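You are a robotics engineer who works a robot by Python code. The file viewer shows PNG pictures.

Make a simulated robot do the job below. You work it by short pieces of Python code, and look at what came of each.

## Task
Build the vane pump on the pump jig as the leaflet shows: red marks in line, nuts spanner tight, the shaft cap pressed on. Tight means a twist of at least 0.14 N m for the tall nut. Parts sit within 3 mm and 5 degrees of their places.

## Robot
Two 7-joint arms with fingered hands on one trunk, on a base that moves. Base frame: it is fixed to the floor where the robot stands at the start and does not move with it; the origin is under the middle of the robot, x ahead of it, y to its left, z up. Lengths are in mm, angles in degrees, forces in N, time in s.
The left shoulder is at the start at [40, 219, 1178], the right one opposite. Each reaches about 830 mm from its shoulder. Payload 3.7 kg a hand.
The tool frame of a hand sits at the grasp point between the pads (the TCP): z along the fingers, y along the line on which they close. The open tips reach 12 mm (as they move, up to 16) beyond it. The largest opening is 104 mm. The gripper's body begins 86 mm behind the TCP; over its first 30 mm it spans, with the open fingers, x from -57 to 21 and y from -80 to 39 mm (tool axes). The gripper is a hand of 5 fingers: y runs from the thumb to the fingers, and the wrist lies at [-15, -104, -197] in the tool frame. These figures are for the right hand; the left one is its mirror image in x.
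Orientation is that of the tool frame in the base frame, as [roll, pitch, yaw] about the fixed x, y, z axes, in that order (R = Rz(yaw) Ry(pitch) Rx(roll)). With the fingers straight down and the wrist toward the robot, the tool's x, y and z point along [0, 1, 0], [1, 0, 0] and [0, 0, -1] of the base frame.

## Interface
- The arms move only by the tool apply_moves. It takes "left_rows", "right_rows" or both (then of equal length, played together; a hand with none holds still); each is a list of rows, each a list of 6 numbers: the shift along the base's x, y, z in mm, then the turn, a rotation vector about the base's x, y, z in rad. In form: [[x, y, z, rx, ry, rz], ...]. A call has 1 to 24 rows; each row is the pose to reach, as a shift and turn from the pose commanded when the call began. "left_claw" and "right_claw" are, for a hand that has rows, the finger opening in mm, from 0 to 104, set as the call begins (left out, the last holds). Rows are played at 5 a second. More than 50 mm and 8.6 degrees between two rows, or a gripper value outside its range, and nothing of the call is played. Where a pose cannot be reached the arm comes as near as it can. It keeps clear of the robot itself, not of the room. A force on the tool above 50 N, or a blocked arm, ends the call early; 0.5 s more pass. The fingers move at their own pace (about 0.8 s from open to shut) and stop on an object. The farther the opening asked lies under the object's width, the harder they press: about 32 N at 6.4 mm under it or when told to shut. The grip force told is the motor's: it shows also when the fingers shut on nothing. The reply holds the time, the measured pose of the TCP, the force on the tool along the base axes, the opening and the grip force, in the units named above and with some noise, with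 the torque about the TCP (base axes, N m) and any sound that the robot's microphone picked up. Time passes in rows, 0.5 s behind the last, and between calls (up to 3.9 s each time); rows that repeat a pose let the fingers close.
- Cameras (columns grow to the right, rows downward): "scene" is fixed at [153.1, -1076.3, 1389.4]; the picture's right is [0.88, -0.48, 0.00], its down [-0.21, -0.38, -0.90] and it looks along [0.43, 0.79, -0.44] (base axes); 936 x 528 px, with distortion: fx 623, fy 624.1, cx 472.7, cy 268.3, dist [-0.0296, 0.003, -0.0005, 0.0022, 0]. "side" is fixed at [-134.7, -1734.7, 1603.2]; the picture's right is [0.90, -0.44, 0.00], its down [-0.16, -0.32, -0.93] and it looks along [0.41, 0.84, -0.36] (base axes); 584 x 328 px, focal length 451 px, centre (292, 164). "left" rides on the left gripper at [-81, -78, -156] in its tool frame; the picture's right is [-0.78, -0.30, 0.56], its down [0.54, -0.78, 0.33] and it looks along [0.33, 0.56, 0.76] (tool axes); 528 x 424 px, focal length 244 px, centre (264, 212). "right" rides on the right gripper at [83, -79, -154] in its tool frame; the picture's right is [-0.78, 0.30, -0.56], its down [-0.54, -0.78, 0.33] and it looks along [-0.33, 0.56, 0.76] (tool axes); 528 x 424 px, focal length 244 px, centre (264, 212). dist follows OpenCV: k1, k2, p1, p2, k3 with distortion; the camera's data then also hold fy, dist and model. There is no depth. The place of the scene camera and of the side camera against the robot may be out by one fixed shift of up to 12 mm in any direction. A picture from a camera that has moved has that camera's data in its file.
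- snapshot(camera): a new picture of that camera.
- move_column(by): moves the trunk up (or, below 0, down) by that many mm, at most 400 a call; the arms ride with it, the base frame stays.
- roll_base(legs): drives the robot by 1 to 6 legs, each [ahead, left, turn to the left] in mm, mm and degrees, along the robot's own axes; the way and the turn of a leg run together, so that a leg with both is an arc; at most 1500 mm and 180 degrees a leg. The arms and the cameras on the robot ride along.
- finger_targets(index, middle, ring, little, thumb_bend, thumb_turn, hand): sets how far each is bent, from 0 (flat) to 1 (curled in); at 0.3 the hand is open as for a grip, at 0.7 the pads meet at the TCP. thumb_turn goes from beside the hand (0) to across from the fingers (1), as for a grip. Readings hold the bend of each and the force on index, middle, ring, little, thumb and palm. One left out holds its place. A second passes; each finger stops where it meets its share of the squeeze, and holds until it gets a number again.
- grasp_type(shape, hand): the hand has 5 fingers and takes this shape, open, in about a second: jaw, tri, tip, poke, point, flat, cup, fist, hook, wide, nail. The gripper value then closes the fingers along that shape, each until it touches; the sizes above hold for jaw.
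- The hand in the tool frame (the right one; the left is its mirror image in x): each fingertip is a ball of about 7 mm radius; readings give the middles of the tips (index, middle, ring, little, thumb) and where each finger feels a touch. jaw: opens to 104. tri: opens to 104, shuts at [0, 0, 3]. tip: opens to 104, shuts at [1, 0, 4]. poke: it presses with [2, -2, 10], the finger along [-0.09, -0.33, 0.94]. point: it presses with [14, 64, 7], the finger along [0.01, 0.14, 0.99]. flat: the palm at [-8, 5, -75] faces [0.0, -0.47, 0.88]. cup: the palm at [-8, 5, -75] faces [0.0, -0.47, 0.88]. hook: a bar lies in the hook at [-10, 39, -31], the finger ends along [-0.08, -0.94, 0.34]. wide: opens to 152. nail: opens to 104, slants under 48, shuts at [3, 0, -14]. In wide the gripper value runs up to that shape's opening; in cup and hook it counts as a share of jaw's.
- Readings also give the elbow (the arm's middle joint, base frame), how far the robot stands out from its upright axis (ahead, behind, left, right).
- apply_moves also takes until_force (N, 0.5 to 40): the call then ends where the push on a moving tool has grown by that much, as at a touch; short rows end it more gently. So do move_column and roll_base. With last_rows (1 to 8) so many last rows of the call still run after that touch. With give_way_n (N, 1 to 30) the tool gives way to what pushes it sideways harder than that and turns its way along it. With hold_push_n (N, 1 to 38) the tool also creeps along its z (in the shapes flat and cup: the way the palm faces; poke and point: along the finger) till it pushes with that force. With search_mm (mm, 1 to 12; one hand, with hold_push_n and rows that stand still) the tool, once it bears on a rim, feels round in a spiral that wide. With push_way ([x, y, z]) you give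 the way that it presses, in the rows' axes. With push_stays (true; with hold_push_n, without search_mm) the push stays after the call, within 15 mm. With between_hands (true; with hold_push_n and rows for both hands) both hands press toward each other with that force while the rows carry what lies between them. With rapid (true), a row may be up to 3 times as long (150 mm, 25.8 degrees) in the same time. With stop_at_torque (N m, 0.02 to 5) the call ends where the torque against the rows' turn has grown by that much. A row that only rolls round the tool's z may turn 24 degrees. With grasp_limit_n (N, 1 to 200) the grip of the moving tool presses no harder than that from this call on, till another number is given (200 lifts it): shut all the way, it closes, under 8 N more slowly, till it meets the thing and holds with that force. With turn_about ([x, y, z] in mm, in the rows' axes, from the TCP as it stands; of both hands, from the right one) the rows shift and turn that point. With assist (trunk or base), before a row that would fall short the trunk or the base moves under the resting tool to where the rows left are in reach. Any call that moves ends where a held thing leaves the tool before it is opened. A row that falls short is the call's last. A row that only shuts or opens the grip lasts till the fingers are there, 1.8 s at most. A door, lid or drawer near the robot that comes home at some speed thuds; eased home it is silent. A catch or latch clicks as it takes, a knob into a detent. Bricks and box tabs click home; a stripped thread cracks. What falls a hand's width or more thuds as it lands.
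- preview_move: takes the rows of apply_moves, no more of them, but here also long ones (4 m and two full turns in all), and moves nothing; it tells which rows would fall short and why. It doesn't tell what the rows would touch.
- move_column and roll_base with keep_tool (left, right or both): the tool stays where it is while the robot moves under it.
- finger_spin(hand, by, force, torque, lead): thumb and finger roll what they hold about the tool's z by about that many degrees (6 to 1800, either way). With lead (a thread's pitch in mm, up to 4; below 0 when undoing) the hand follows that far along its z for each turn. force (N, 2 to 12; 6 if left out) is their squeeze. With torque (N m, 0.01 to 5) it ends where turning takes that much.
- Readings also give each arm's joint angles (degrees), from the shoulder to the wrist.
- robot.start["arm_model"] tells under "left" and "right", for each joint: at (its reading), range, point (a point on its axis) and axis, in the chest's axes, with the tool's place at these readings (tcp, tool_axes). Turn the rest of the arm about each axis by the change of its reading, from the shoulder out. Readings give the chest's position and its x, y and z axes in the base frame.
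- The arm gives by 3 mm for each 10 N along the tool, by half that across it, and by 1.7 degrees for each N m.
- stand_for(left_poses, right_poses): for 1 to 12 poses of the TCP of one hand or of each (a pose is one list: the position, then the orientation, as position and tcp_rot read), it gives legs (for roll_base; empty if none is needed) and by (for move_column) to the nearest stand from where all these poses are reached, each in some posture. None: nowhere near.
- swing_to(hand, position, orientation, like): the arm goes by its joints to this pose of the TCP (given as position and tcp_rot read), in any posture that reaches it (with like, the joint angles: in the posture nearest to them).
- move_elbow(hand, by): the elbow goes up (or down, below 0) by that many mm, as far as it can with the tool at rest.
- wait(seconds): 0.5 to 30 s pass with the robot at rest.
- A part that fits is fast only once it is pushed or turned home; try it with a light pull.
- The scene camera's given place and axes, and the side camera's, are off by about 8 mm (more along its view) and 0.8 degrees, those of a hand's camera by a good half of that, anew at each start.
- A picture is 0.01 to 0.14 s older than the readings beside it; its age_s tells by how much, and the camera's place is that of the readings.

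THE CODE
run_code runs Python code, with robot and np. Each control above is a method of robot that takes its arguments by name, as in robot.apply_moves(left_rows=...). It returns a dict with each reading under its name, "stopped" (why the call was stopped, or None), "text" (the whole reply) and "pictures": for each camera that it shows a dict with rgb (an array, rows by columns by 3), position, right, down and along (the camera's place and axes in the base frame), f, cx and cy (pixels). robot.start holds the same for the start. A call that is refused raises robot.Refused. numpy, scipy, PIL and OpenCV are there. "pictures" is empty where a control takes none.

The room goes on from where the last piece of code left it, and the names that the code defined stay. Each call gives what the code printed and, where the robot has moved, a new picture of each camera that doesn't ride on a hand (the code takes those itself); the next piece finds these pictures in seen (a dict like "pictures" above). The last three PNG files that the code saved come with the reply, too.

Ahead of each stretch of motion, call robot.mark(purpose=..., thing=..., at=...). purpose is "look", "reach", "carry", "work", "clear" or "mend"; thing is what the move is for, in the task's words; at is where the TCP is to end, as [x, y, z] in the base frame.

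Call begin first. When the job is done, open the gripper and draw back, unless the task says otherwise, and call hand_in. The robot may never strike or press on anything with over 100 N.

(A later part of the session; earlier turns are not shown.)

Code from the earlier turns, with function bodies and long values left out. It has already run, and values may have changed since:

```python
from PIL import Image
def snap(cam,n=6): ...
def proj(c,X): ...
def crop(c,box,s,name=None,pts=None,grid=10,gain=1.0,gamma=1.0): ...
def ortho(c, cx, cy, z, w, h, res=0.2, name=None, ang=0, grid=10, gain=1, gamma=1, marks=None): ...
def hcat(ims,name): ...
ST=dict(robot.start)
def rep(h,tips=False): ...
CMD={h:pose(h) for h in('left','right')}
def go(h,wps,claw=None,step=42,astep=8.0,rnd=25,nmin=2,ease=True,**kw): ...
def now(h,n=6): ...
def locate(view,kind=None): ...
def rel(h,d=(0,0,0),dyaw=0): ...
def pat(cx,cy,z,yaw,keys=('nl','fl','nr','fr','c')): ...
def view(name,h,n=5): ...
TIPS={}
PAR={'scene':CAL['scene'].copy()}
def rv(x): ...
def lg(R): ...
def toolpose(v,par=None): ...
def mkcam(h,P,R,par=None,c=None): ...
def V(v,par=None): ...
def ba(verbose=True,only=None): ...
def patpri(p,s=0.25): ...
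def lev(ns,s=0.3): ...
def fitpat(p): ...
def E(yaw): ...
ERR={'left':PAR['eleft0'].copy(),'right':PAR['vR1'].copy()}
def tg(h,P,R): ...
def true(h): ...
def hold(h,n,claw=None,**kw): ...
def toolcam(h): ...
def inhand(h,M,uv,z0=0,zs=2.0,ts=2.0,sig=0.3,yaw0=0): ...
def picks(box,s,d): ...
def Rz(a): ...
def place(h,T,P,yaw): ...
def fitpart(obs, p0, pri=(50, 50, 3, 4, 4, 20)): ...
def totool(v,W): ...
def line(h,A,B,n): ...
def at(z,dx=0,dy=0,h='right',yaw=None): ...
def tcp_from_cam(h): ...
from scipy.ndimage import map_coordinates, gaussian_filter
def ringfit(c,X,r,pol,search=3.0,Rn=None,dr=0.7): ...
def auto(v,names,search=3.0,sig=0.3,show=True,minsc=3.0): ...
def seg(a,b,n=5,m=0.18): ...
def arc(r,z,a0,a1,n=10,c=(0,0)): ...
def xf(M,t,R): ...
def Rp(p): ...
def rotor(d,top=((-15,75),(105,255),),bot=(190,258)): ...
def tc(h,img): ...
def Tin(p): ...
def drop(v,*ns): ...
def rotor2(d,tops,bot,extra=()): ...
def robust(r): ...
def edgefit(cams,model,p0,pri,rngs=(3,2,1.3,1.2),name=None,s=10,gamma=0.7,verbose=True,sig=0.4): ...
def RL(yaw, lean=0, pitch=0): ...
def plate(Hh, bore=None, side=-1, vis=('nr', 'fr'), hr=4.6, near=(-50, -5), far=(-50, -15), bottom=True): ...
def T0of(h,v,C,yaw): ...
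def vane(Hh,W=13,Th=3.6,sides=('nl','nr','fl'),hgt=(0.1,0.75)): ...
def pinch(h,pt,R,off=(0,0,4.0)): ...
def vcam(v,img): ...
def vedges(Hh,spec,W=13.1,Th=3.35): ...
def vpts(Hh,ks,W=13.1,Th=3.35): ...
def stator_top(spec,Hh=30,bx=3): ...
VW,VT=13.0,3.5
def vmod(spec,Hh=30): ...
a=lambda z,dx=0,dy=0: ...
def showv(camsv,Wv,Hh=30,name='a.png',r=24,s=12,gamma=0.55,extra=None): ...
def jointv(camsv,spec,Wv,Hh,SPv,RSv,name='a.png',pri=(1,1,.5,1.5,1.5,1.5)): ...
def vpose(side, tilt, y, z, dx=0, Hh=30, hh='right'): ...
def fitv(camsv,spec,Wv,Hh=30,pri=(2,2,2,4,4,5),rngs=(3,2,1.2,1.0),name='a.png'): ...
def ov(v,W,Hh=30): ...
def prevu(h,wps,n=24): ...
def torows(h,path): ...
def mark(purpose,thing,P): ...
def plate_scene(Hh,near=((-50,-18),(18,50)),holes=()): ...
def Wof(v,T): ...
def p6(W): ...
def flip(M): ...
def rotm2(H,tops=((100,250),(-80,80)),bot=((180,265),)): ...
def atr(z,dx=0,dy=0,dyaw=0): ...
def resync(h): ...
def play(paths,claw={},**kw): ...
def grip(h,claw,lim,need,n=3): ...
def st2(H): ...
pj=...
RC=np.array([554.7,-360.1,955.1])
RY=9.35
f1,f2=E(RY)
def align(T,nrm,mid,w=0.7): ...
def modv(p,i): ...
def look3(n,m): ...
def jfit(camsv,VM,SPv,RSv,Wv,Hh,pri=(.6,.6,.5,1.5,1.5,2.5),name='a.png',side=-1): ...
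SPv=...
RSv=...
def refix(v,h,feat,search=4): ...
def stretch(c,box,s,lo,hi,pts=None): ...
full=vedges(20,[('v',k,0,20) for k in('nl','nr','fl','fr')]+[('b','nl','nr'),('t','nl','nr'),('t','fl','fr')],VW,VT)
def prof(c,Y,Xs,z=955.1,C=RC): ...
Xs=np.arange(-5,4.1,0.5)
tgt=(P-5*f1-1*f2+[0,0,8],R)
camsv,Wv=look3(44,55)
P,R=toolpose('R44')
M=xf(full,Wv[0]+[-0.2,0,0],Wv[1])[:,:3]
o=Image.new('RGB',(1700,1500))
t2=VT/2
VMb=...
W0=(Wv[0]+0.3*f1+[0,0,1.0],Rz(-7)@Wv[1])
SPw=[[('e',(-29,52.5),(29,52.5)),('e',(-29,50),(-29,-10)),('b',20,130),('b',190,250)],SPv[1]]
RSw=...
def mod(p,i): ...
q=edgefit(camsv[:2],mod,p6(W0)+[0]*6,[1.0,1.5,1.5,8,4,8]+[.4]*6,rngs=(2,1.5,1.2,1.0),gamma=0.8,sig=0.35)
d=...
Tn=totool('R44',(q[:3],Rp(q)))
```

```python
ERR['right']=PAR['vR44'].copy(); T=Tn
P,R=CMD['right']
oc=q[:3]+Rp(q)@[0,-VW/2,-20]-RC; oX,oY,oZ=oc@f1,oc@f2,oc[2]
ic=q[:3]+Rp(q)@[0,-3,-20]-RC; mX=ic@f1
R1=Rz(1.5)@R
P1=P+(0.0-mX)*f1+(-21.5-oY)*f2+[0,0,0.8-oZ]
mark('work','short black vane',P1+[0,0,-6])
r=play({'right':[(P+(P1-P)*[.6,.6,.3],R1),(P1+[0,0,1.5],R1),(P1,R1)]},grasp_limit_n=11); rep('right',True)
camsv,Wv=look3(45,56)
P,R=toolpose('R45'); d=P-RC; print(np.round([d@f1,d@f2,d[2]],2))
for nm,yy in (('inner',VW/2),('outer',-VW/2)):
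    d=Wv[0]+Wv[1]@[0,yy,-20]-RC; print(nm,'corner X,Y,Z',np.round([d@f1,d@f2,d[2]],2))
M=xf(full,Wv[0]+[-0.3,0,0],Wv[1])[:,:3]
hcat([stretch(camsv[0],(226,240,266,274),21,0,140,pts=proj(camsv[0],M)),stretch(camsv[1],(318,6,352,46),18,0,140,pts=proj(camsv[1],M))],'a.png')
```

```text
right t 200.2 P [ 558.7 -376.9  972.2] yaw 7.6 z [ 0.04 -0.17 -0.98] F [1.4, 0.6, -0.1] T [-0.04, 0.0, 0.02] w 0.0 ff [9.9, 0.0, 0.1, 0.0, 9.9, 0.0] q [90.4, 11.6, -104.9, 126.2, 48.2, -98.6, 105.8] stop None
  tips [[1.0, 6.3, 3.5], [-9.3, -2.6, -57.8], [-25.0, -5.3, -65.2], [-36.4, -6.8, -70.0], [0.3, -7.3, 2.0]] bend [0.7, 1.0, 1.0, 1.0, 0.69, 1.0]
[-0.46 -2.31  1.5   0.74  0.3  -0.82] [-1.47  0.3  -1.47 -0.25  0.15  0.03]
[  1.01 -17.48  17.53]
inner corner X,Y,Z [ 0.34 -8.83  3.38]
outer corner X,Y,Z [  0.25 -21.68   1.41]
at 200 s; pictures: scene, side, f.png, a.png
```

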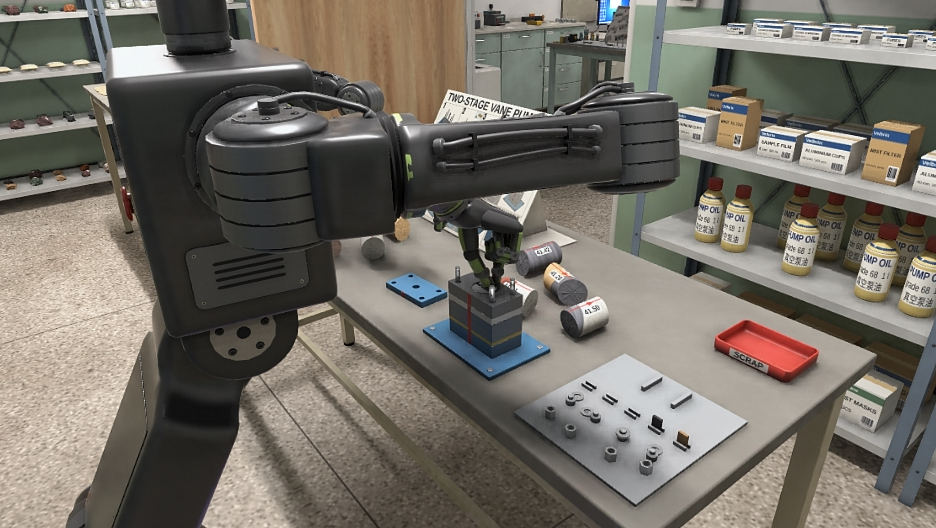

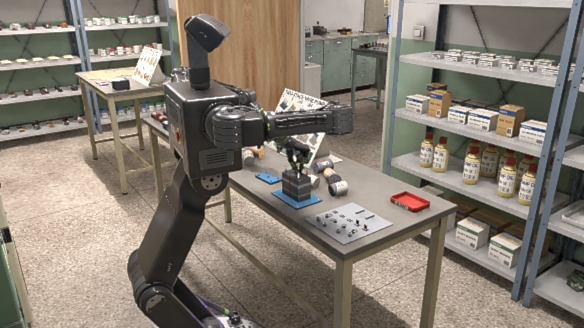

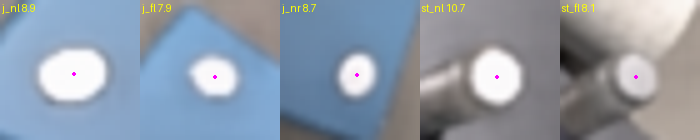

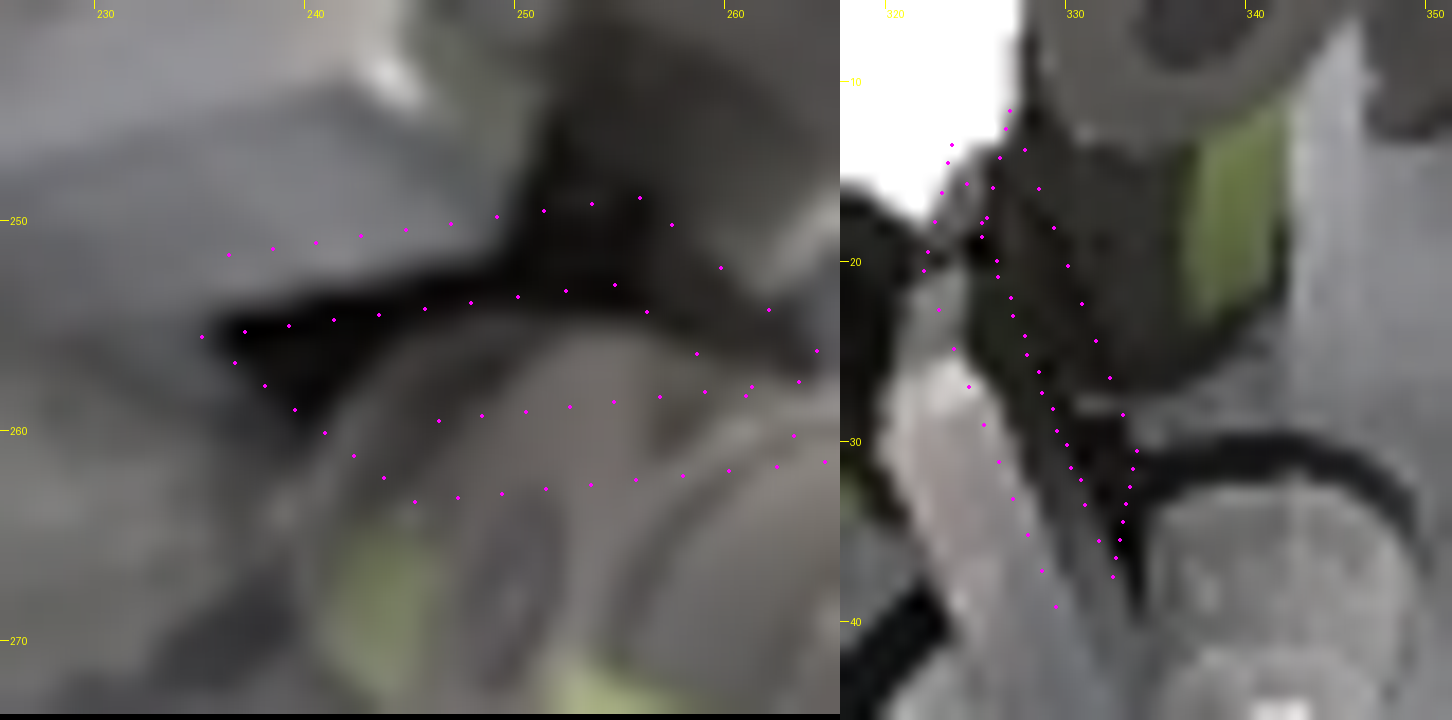

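```python
P,R=CMD['right']
pth=[(P+x*f1+y*f2,R) for x,y in ((0,0.2),(-0.2,0.3),(-0.4,0.3),(-0.7,0.3),(-1.0,0.2),(-1.3,0),(-1.6,-0.2),(-1.6,-0.4),(-1.1,-0.5),(-0.6,-0.5))]
r=play({'right':pth},hold_push_n=1.6,push_way=[0,0,-1]); rep('right',True); print(ST['right_touch'])
camsv,Wv=look3(46,57)
P,R=toolpose('R46'); d=P-RC; print(np.round([d@f1,d@f2,d[2]],2))
M=xf(full,Wv[0]+[-0.3,0,0],Wv[1])[:,:3]
hcat([stretch(camsv[0],(226,240,266,274),21,0,140,pts=proj(camsv[0],M)),stretch(camsv[1],(318,6,352,46),18,0,140,pts=proj(camsv[1],M))],'a.png')
```

```text
right t 202.4 P [ 557.6 -377.2  970.1] yaw 7.6 z [ 0.04 -0.17 -0.98] F [1.7, 1.4, 1.8] T [0.02, -0.02, -0.02] w 0.0 ff [10.8, 0.1, 0.0, 0.1, 9.5, 0.0] q [90.0, 11.6, -105.4, 126.3, 47.5, -98.6, 106.2] stop None
  tips [[1.0, 6.3, 3.5], [-9.3, -2.6, -57.8], [-25.0, -5.3, -65.2], [-36.4, -6.8, -70.0], [0.3, -7.3, 2.0]] bend [0.69, 1.0, 1.0, 1.0, 0.71, 1.0]
[[1.2, 1.4, 4.0], None, None, None, [0.2, -1.6, 2.7]]
[-0.91 -2.22  0.47  0.74  0.26 -0.86] [-1.45  0.34 -1.48 -0.26  0.17  0.03]
[ -0.13 -17.82  14.12]
at 202 s; pictures: scene, side, f.png, a.png
```

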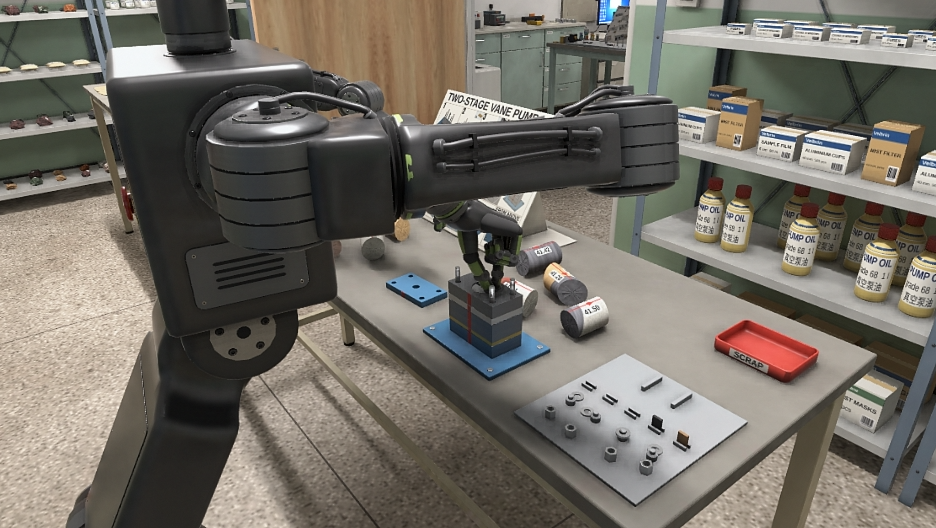

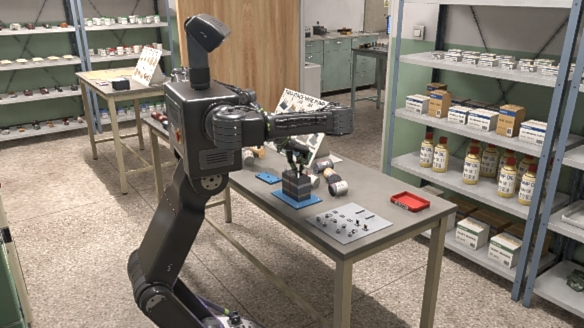

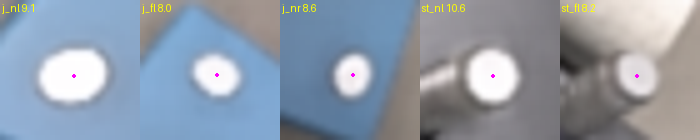

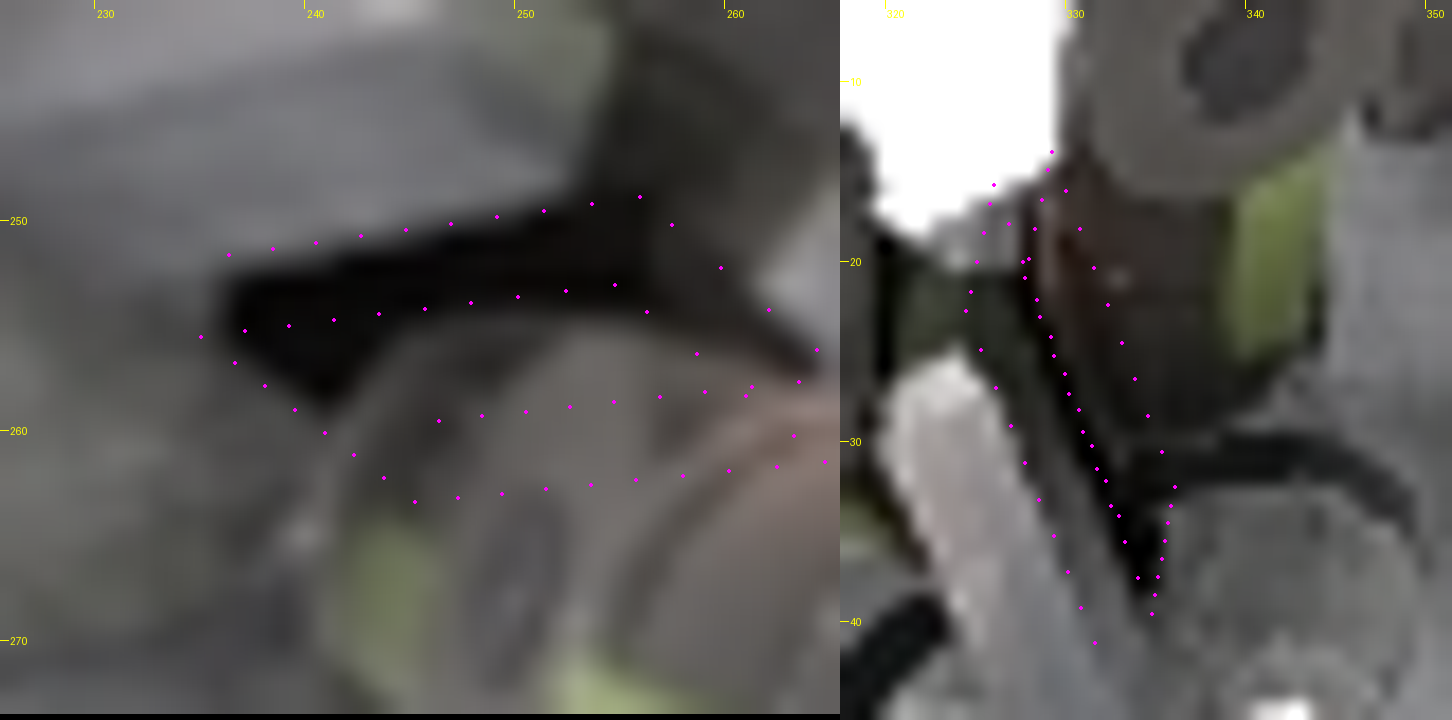

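```python
view('R46','right',30); c=V('R46'); C=RC+[-0.28,0.34,0]
mk=[C+a*f1+b*f2 for a,b in ((2.26,-7.62),(-2.26,-7.62),(-2.26,-17.8),(2.26,7.62),(-2.26,7.62),(-3.14,-5.16),(-3.14,5.16))]
cc=dict(c); cc['rgb']=np.clip(c['rgb']/130,0,1)*255
ortho(cc,C[0],C[1],955.1,50,44,0.04,ang=RY,gamma=0.8,marks=[m[:2] for m in mk],name='a.png')
def profY(c,X,Ys,z=955.1,C=RC):
    Pn=np.array([C[:2].tolist()+[z]])+Ys[:,None]*f2+X*f1; u=proj(c,Pn)
    return map_coordinates(c['rgb'].mean(2),[u[:,1],u[:,0]],order=3)
Ys=np.arange(10,-12.1,-0.5); print(Ys)
for X in (-1.2,-0.5,0.3): print(np.round(profY(c,X,Ys)).astype(int))
print(Xs)
for Y in (11,-10,-11.5,-13,-14.5): print('%5.1f'%Y,np.round(prof(c,Y,Xs)).astype(int))
```

```text
[ 10.    9.5   9.    8.5   8.    7.5   7.    6.5   6.    5.5   5.    4.5   4.    3.5   3.    2.5   2.    1.5   1.    0.5   0.   -0.5  -1.   -1.5  -2.   -2.5  -3.   -3.5  -4.   -4.5  -5.   -5.5  -6.   -6.5  -7.   -7.5  -8.   -8.5  -9.   -9.5 -10.
 -10.5 -11.  -11.5 -12. ]
[34 34 35 39 48 58 64 65 61 54 48 47 47 47 46 45 44 43 43 42 42 42 41 41 41 41 41 41 42 43 44 45 45 44 42 39 36 31 24 14  6  1  1  1  2]
[34 33 33 37 45 56 62 64 61 55 49 46 47 48 48 48 47 45 44 44 44 44 44 44 43 42 41 41 42 43 43 44 45 46 47 46 42 35 24 14  5  1  1  2  2]
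[35 34 33 35 42 50 55 58 57 53 47 45 47 49 51 53 53 51 49 46 45 44 44 45 45 45 44 43 43 44 44 44 43 44 45 47 46 43 37 27 16  6  1  0  1]
[-5.  -4.5 -4.  -3.5 -3.  -2.5 -2.  -1.5 -1.  -0.5  0.   0.5  1.   1.5  2.   2.5  3.   3.5  4. ]
 11.0 [52 51 52 57 59 54 45 38 36 37 38 36 35 36 42 52 62 66 68]
-10.0 [30 31 29 26 20 14  9  7  6  5  9 21 35 48 54 54 51 49 48]
-11.5 [29 26 25 23 18 10  3  1  1  2  1  0  6 19 35 47 51 51 51]
-13.0 [29 29 29 26 19  9  3  2  3  3  3  2  1  2  7 17 29 40 49]
-14.5 [29 30 29 26 18  8  2  2  3  3  3  2  2  2  2  1  0  8 23]
at 202 s; pictures: a.png
```

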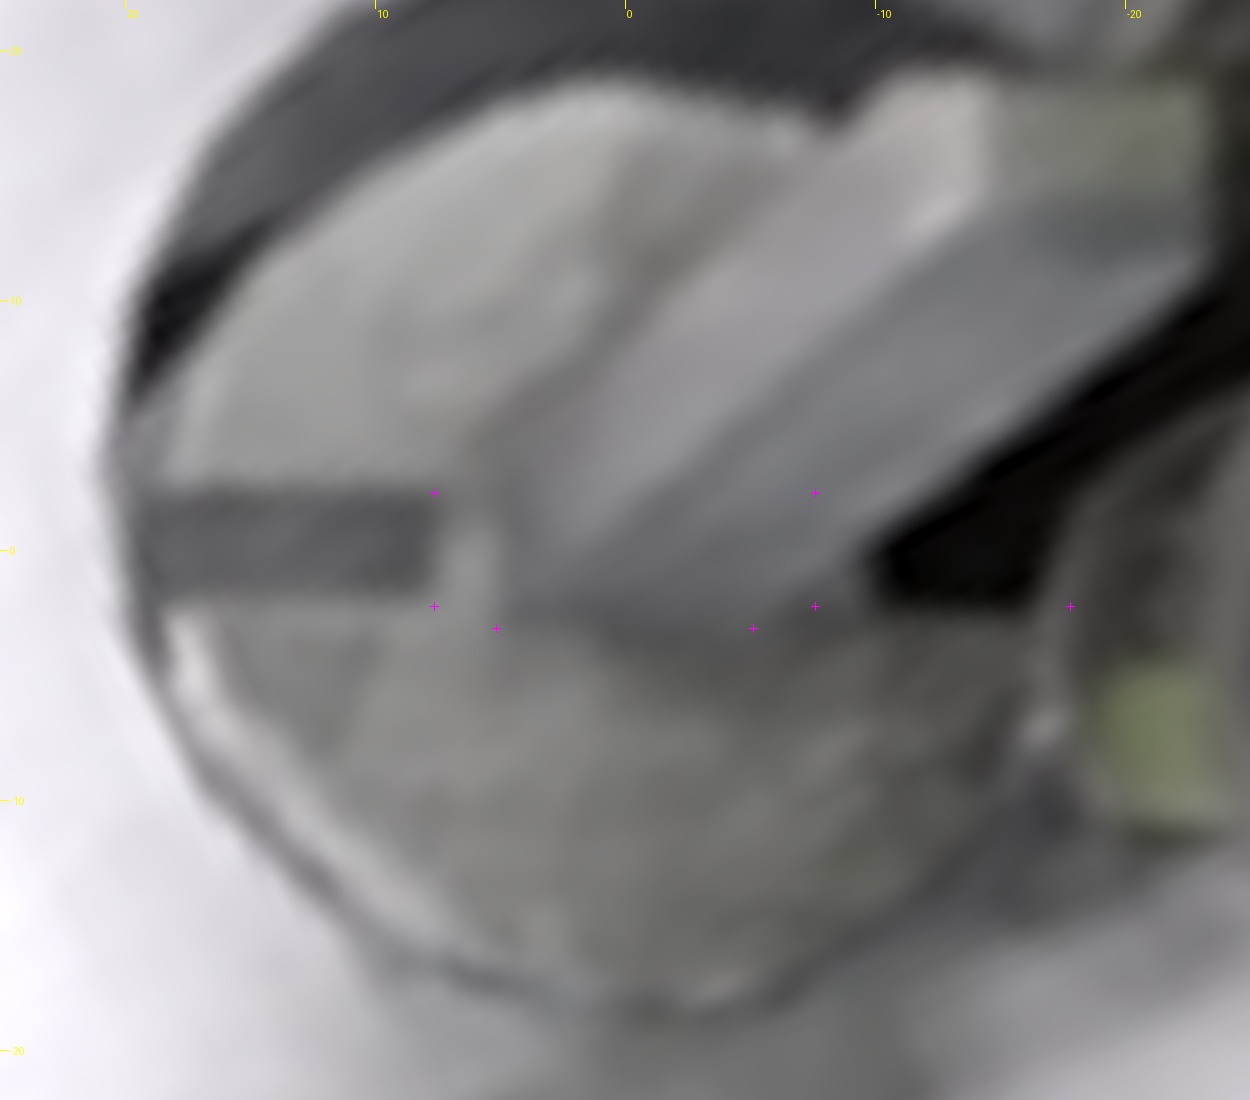

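```python
P,R=CMD['right']
pth=[(P+x*f1+y*f2,R) for x,y in ((0.3,0.4),(0.5,0.7),(0.6,0.9),(0.6,1.1),(0.6,1.2),(0.6,1.3))]
r=play({'right':pth},hold_push_n=2.5,push_way=[0,0,-1]); rep('right',True); print(ST['right_touch'])
camsv,Wv=look3(47,58)
P,R=toolpose('R47'); d=P-RC; print(np.round([d@f1,d@f2,d[2]],2))
M=xf(full,Wv[0]+[-0.3,0,0],Wv[1])[:,:3]
c=V('R47'); cc=dict(c); cc['rgb']=np.clip(c['rgb']/130,0,1)*255
hcat([stretch(camsv[0],(226,240,266,274),21,0,140,pts=proj(camsv[0],M)),ortho(cc,C[0],C[1],955.1,50,44,0.06,ang=RY,gamma=0.8,marks=[m[:2] for m in mk])],'a.png')
```

```text
right t 204.0 P [ 558.1 -375.7  966.6] yaw 7.5 z [ 0.04 -0.17 -0.98] F [-0.2, 0.1, 3.1] T [0.0, 0.03, -0.02] w 0.0 ff [10.2, 0.1, 0.0, 0.0, 12.8, 0.0] q [89.7, 11.3, -105.5, 125.7, 47.3, -98.5, 106.0] stop None
  tips [[1.0, 6.3, 3.5], [-9.3, -2.6, -57.8], [-25.0, -5.3, -65.2], [-36.4, -6.8, -70.0], [0.3, -7.3, 2.0]] bend [0.69, 1.0, 1.0, 1.0, 0.7, 1.0]
[[0.4, 1.7, 3.4], None, None, None, [0.0, -3.8, 5.0]]
[-0.68 -2.34  1.5   0.7   0.32 -0.85] [-1.68  0.08 -1.32 -0.26  0.18 -0.  ]
[  0.68 -16.67  11.84]
at 204 s; pictures: scene, side, f.png, a.png
```

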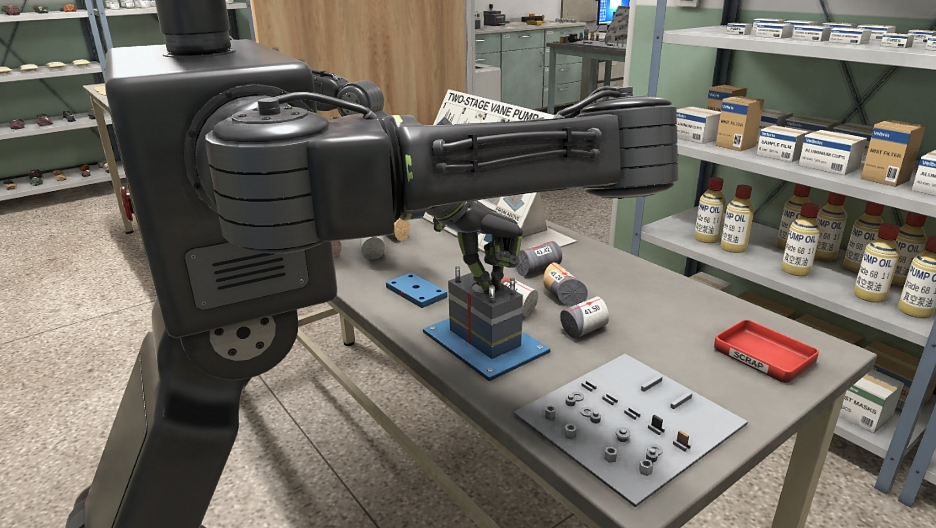

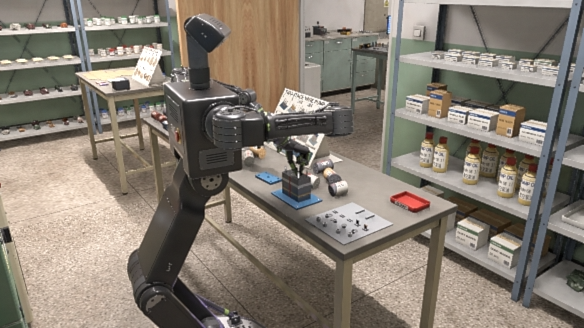

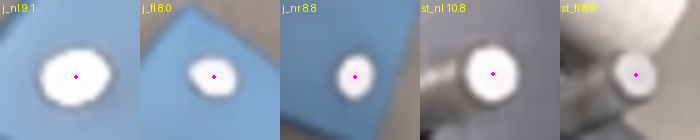

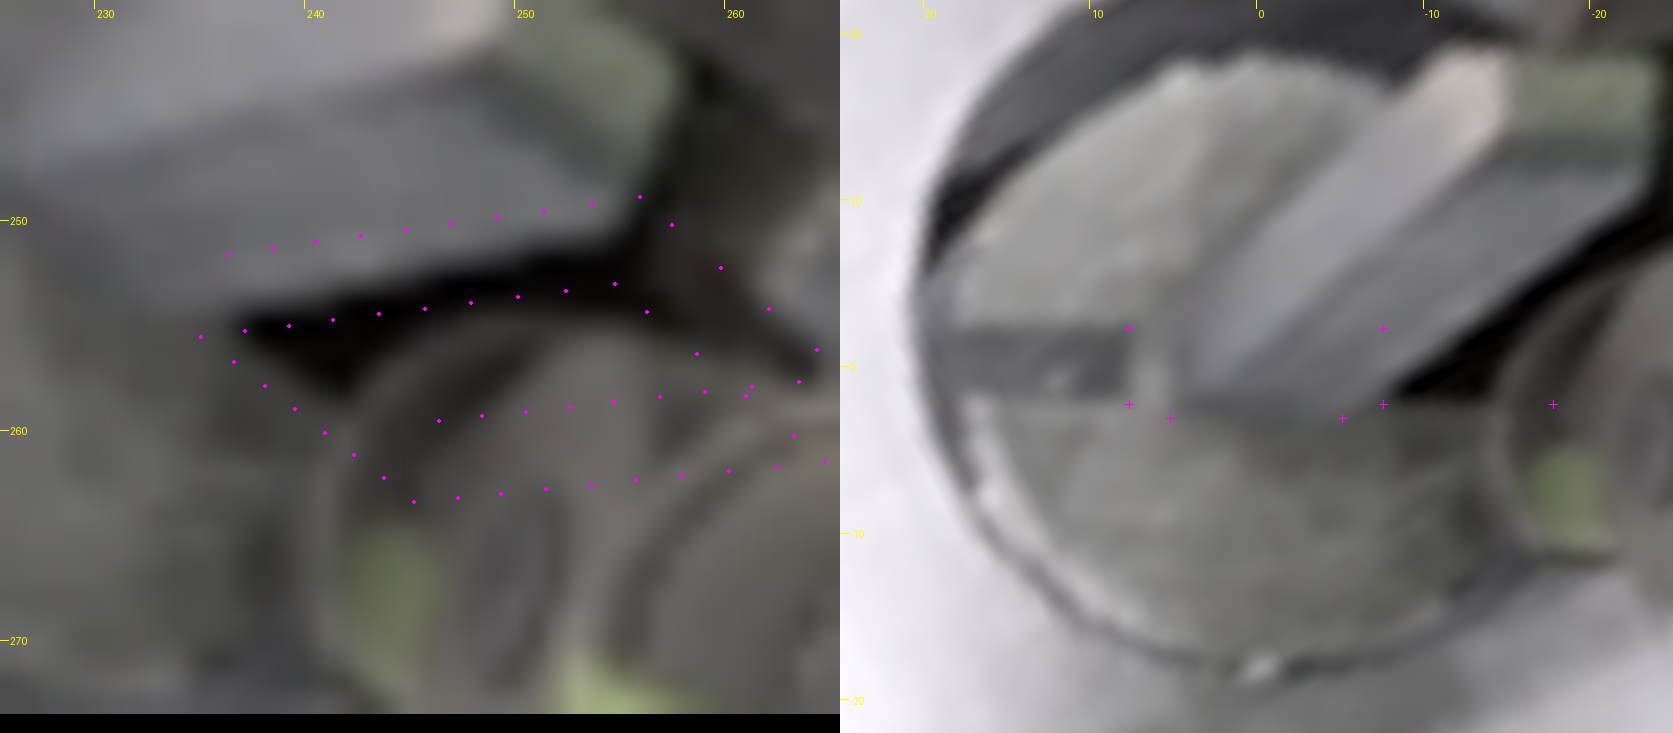

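```python
P,R=CMD['right']
mark('clear','short black vane',P+[0,0,45])
r=play({'right':[(P+[0,0,z],R) for z in (1.0,1.2,1.3,1.5,6,20,36,44)]},{'right':10}); rep('right',True)
camsv,Wv=look3(48,59)
c=V('R48'); cc=dict(c); cc['rgb']=np.clip(c['rgb']/200,0,1)*255
hcat([ortho(cc,C[0],C[1],955.1,56,50,0.06,ang=RY,gamma=0.8,marks=[m[:2] for m in mk]),crop(camsv[1],(305,10,360,70),12,gamma=0.7)],'a.png')
crop(camsv[2],(455,255,525,315),12,'b.png',gamma=0.7)
```

```text
right t 206.1 P [ 557.  -375.2 1009.8] yaw 7.6 z [ 0.04 -0.17 -0.98] F [0.3, 0.6, 0.2] T [-0.03, -0.03, 0.01] w 8.3 ff [0.0, 0.0, 0.1, 0.1, 0.0, 0.1] q [93.4, 12.1, -99.3, 127.4, 53.7, -101.3, 103.8] stop None
  tips [[1.2, 12.1, 3.5], [-8.9, -3.9, -48.9], [-24.7, -6.0, -58.5], [-35.5, -8.5, -62.9], [-0.3, -12.4, 3.1]] bend [0.65, 0.94, 0.97, 0.97, 0.66, 1.0]
[-1.2  -1.88  0.44  0.76  0.27 -0.84] [-1.55  0.3  -1.28 -0.26  0.15  0.03]
at 206 s; pictures: scene, side, f.png, a.png, b.png
```

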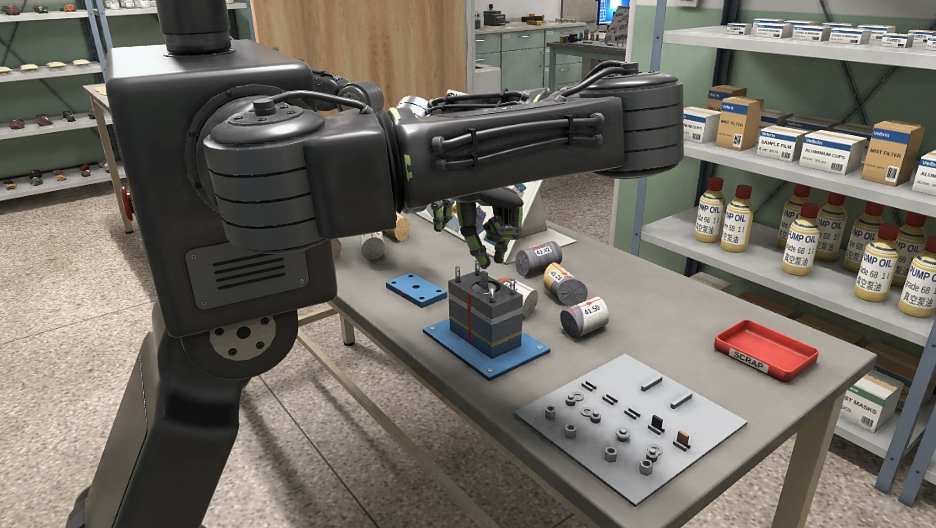

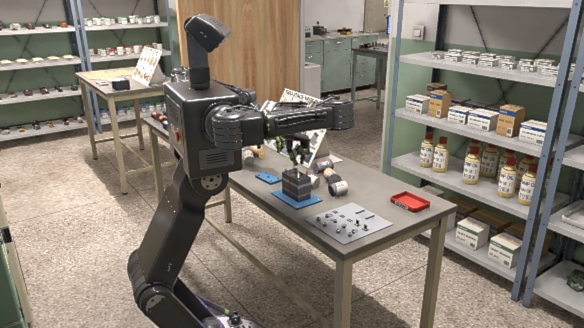

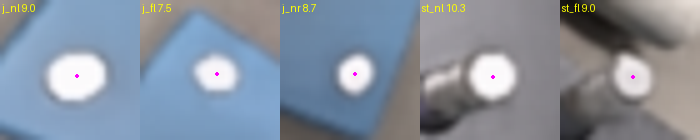

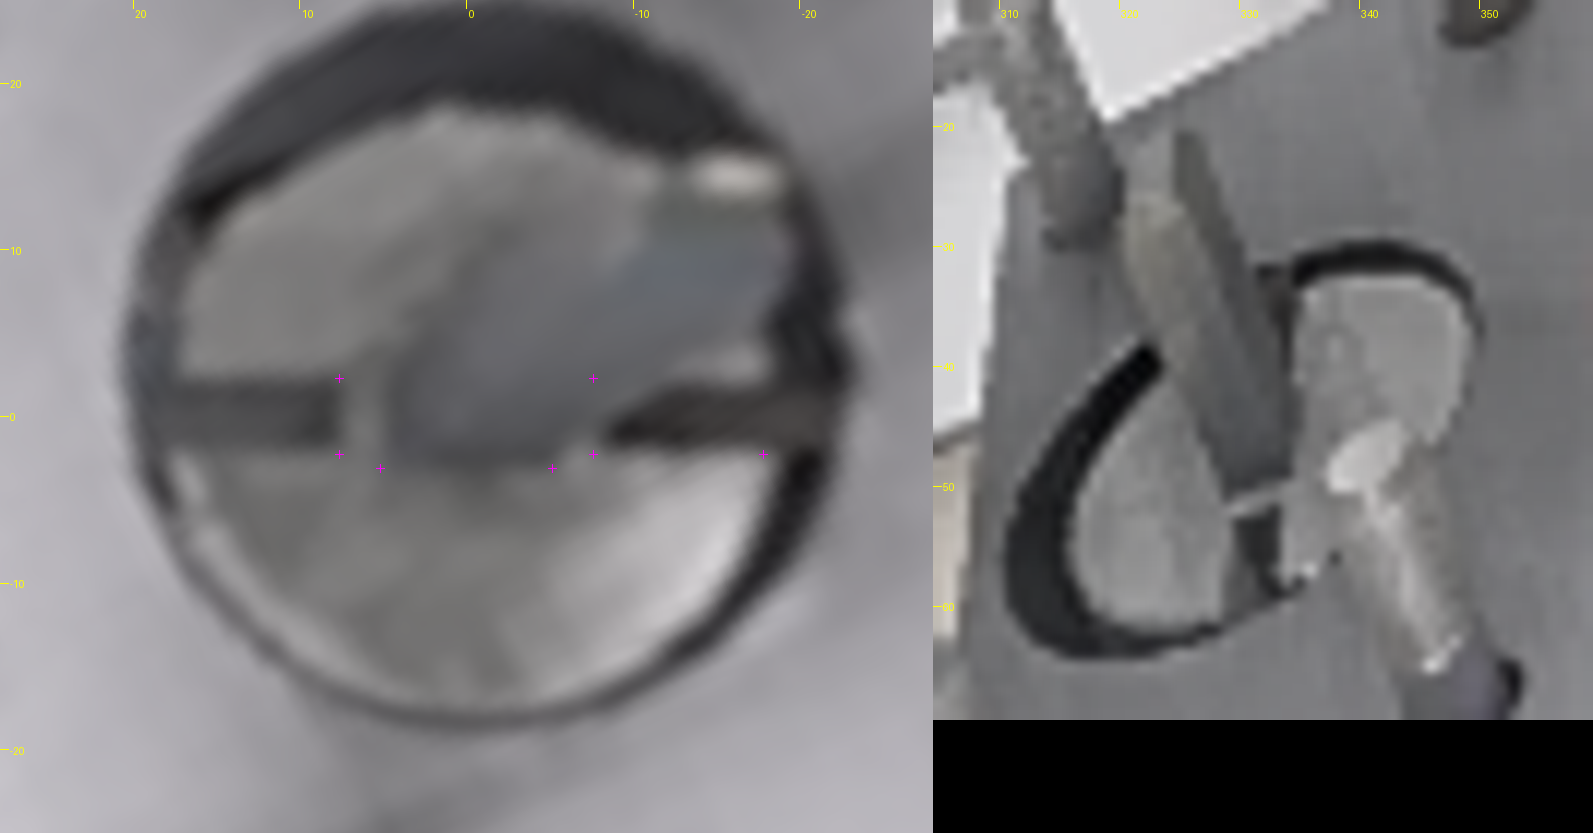

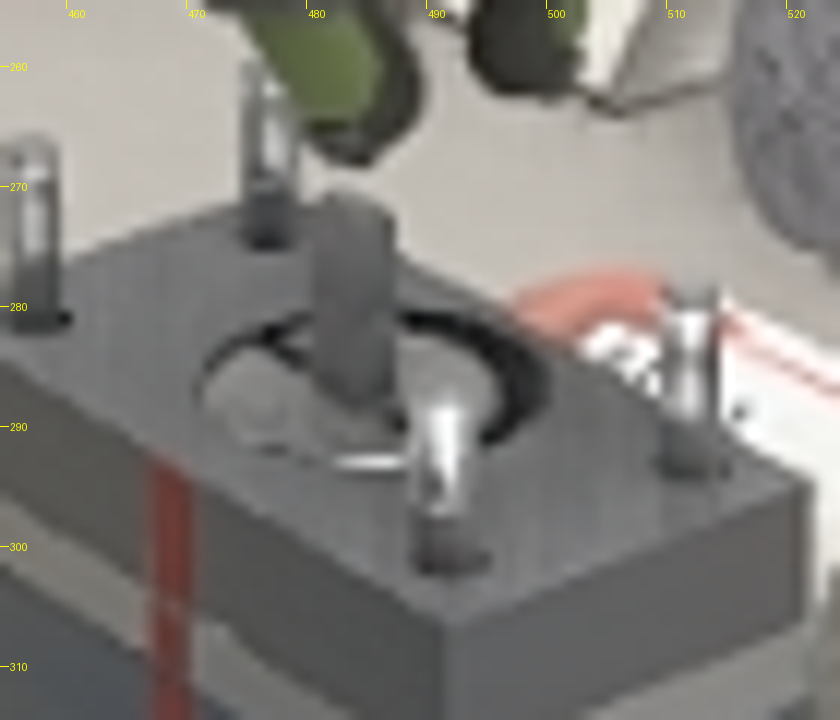

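```python
ERR['right']=PAR['vR48'].copy()
Cs=np.array([*pj[:2],0.]); Rn=RL(RY,-3)
def npose(y,z): return tg('right',Cs+y*f2+[0,0,z],Rn)
wp=[npose(-62,1003),npose(-68,975),npose(-65,952)]
prevu('right',wp)
mark('work','thin stator',npose(-59,952))
r=go('right',wp); rep('right')
r=play({'right':[npose(y,952) for y in (-63,-61.5,-60.5,-59.5,-58.5,-57.5,-56.5,-55.5,-54.5)]},until_force=6); rep('right',True); print(ST['right_touch'],(true('right')[0]-Cs)@f2)
view('L60','left',12); view('R49','right',12); S=snap('scene',8)
hcat([crop(V(v),(295,0,375,105),9,gamma=0.7) for v in('L59','L60')],'a.png')
crop(V('R49'),(100,150,330,350),5,'b.png',gamma=0.7)
```

```text
5 rows: every row is in reach
right fingertips at the last pose, as now bent (base frame): [[577.0, -422.0, 948.0], [564.0, -437.0, 1000.0], [564.0, -454.0, 1009.0], [563.0, -465.0, 1013.0], [553.0, -427.0, 949.0]]
right t 207.5 P [ 565.6 -424.3  952.5] yaw 9.6 z [-0.01  0.05 -1.  ] F [-0.7, -0.4, 0.2] T [0.01, 0.05, 0.0] w 8.3 ff [0.0, 0.0, 0.1, 0.0, 0.0, 0.0] q [84.8, 33.0, -105.7, 134.3, 36.5, -82.0, 100.8] stop None
right t 209.8 P [ 565.8 -417.3  951.9] yaw 9.3 z [-0.01  0.05 -1.  ] F [2.8, -4.5, 0.3] T [-0.01, 0.01, -0.05] w 10.8 ff [0.0, 0.0, 0.1, 0.0, 0.1, 0.0] q [84.4, 31.0, -105.1, 133.4, 36.8, -83.3, 101.5] stop None
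  tips [[1.1, 6.6, 2.2], [-9.2, -2.1, -51.7], [-24.9, -6.4, -59.8], [-35.9, -6.8, -65.6], [0.1, -3.3, -0.5]] bend [0.71, 0.96, 0.98, 1.0, 0.67, 1.0]
[[0.4, 1.7, 3.4], None, None, None, [0.0, -3.8, 5.0]] -54.50000000000002
at 210 s; pictures: scene, side, a.png, b.png
```

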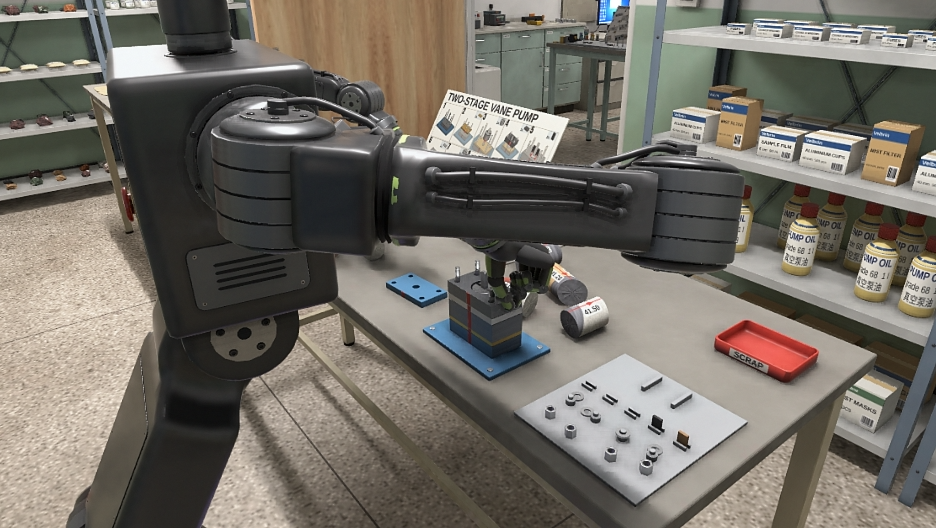

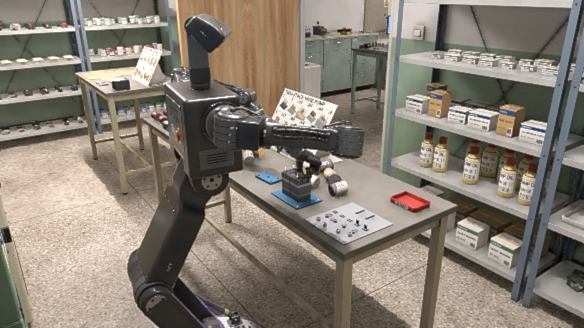

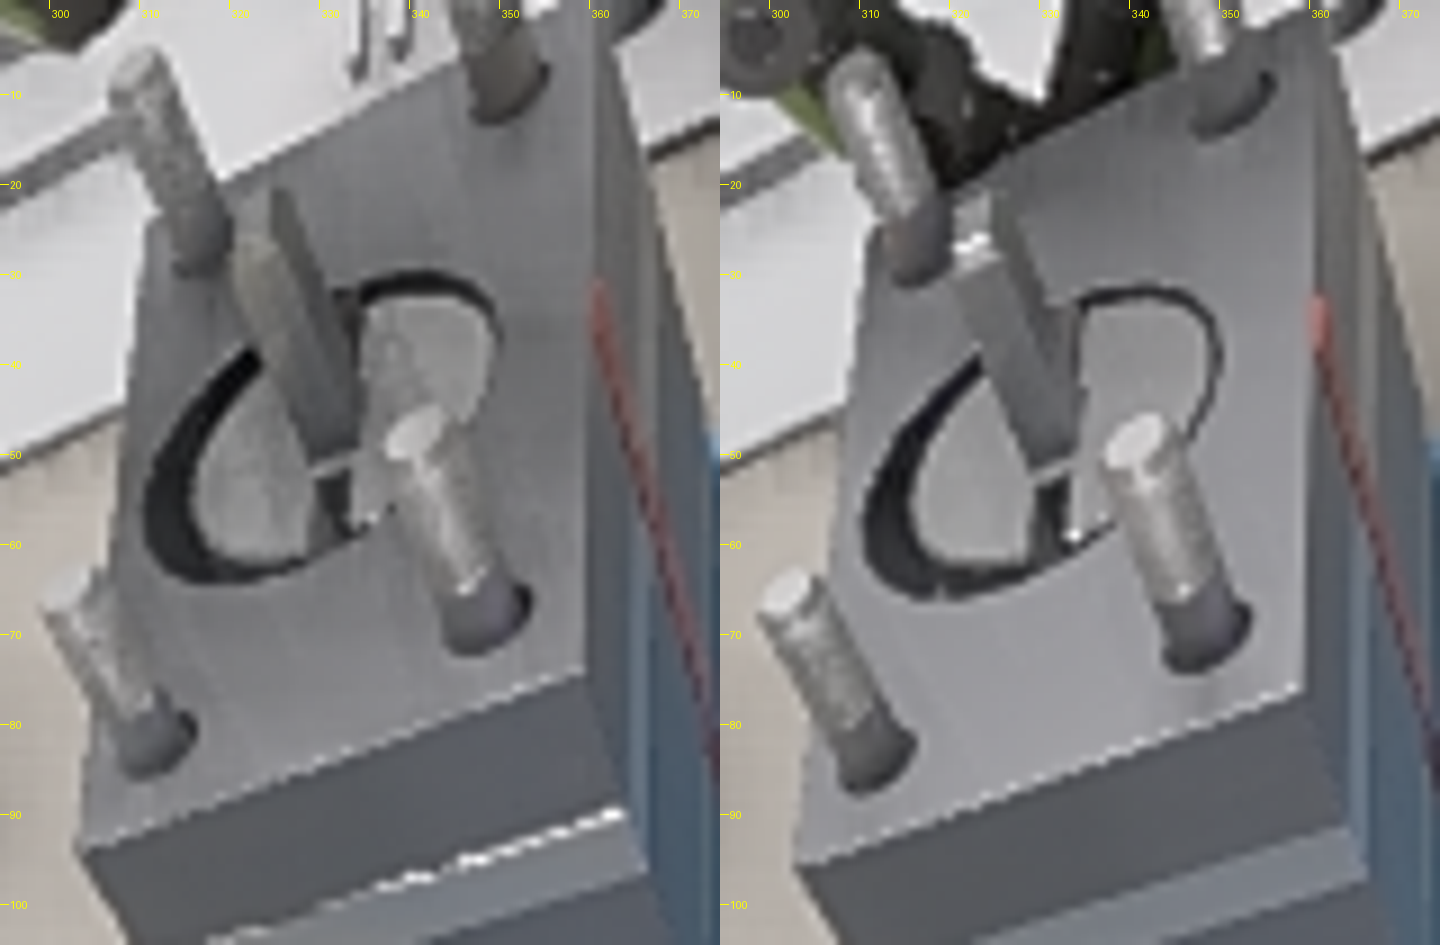

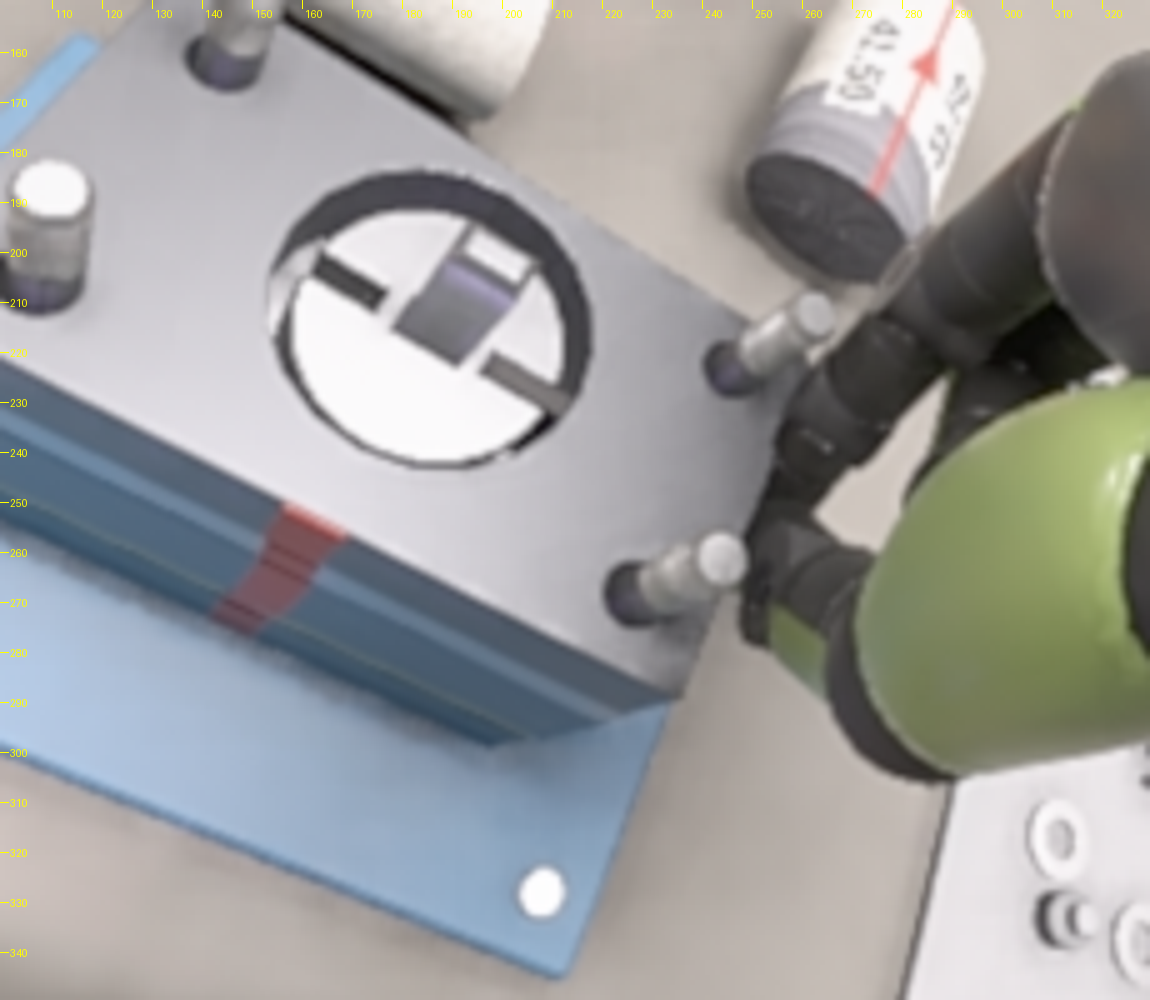

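```python
PAR['vR49']=ERR['right'].copy(); auto('R49',['j_nl','j_fl','j_nr','st_nl','st_fl','st_nr','st_fr','w1','w2'],4,minsc=5,show=False)
PAR['vL60']=PAR['vL59'].copy(); auto('L60',['j_nl','j_fl','j_nr','st_nl','st_fl'],3,minsc=5,show=False); ba(False); print(PAR['vR49'],PAR['vL60'])
SPa=[[('e',(-29,52.5),(29,52.5)),('e',(-29,50),(-29,-40)),('e',(29,20),(29,-30)),('b',-10,110),('b',200,265)],
     [('e',(-29,50),(-29,-50)),('e',(29,30),(29,-30)),('b',-90,50),('b',120,250)]]
RSa=[[arc(17.95,0,-10,75,10),arc(17.95,0,200,255,6),seg((2.26,7.62,0),(2.26,17.5,0),4),seg((-2.26,7.62,0),(-2.26,17.5,0),4),seg((2.26,7.62,0),(-2.26,7.62,0),2,.35)],
     [arc(17.95,0,-75,-45,4),arc(17.95,0,0,60,6),arc(17.95,0,120,250,12),seg((2.26,7.62,0),(2.26,17.5,0),5),seg((-2.26,7.62,0),(-2.26,17.5,0),5),seg((2.26,7.62,0),(-2.26,7.62,0),2,.35),seg((2.26,-8,0),(2.26,-17.5,0),5),seg((-2.26,-8,0),(-2.26,-17.5,0),5)]]
def mod(p,i):
    sh=p[8+3*i:11+3*i]
    return np.vstack([xf(stator_top(SPa[i]),p[:3]+sh,Rz(p[3])),xf(np.vstack(RSa[i]),p[4:7]+sh,Rz(p[7]))])
pj=edgefit([V('L60'),V('R49')],mod,[554.6,-359.6,954.9,9.2,554.7,-360,954.8,9.4]+[0]*6,[1,1,.6,1,.6,.6,.6,2]+[.3]*6,name='a.png',s=8,rngs=(2,1.5,1.2,1.0))
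print('stator-rotor',(pj[:3]-pj[4:7])@f1,(pj[:3]-pj[4:7])@f2)
c=V('R49'); ortho(c,pj[4],pj[5],pj[6],56,50,0.06,ang=RY,gamma=1,name='b.png')
print(np.arange(-4,4.1,.5))
for Y in (10,13,15.5,-10,-13,-15.5): print(Y,np.round(prof(c,Y,np.arange(-4,4.1,.5),pj[6],pj[4:7])).astype(int))
```

```text
[ 0.5  -5.12  0.14  0.44  0.48 -0.91] [-1.52 -0.29 -1.05 -0.23  0.19  0.06]
edgefit [ 554.12 -359.27  955.25    9.08  554.48 -359.69  955.16    8.78   -0.04   -0.02    0.23   -0.06    0.13   -0.05] 
   sd [0.22 0.25 0.26 0.14 0.22 0.24 0.26 0.32 0.22 0.25 0.24 0.21 0.23 0.24] rms px 0.29
stator-rotor -0.2903445024239309 0.4667416559646025
[-4.  -3.5 -3.  -2.5 -2.  -1.5 -1.  -0.5  0.   0.5  1.   1.5  2.   2.5  3.   3.5  4. ]
10 [246 247 246 220 150  80  55  59  54  42  36  65 132 200 234 236 230]
13 [247 248 245 213 142  74  45  46  47  42  41  72 139 209 241 241 236]
15.5 [246 247 247 227 164  88  48  46  49  47  40  54 110 183 230 238 234]
-10 [244 245 232 185 119  82  83  90  91  87  85 108 160 211 232 232 228]
-13 [244 245 229 175 109  80  86  93  93  89  87 113 168 215 232 232 228]
-15.5 [244 244 228 177 114  82  85  93  92  85  83 108 161 212 231 229 226]
at 210 s; pictures: a.png, b.png
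```

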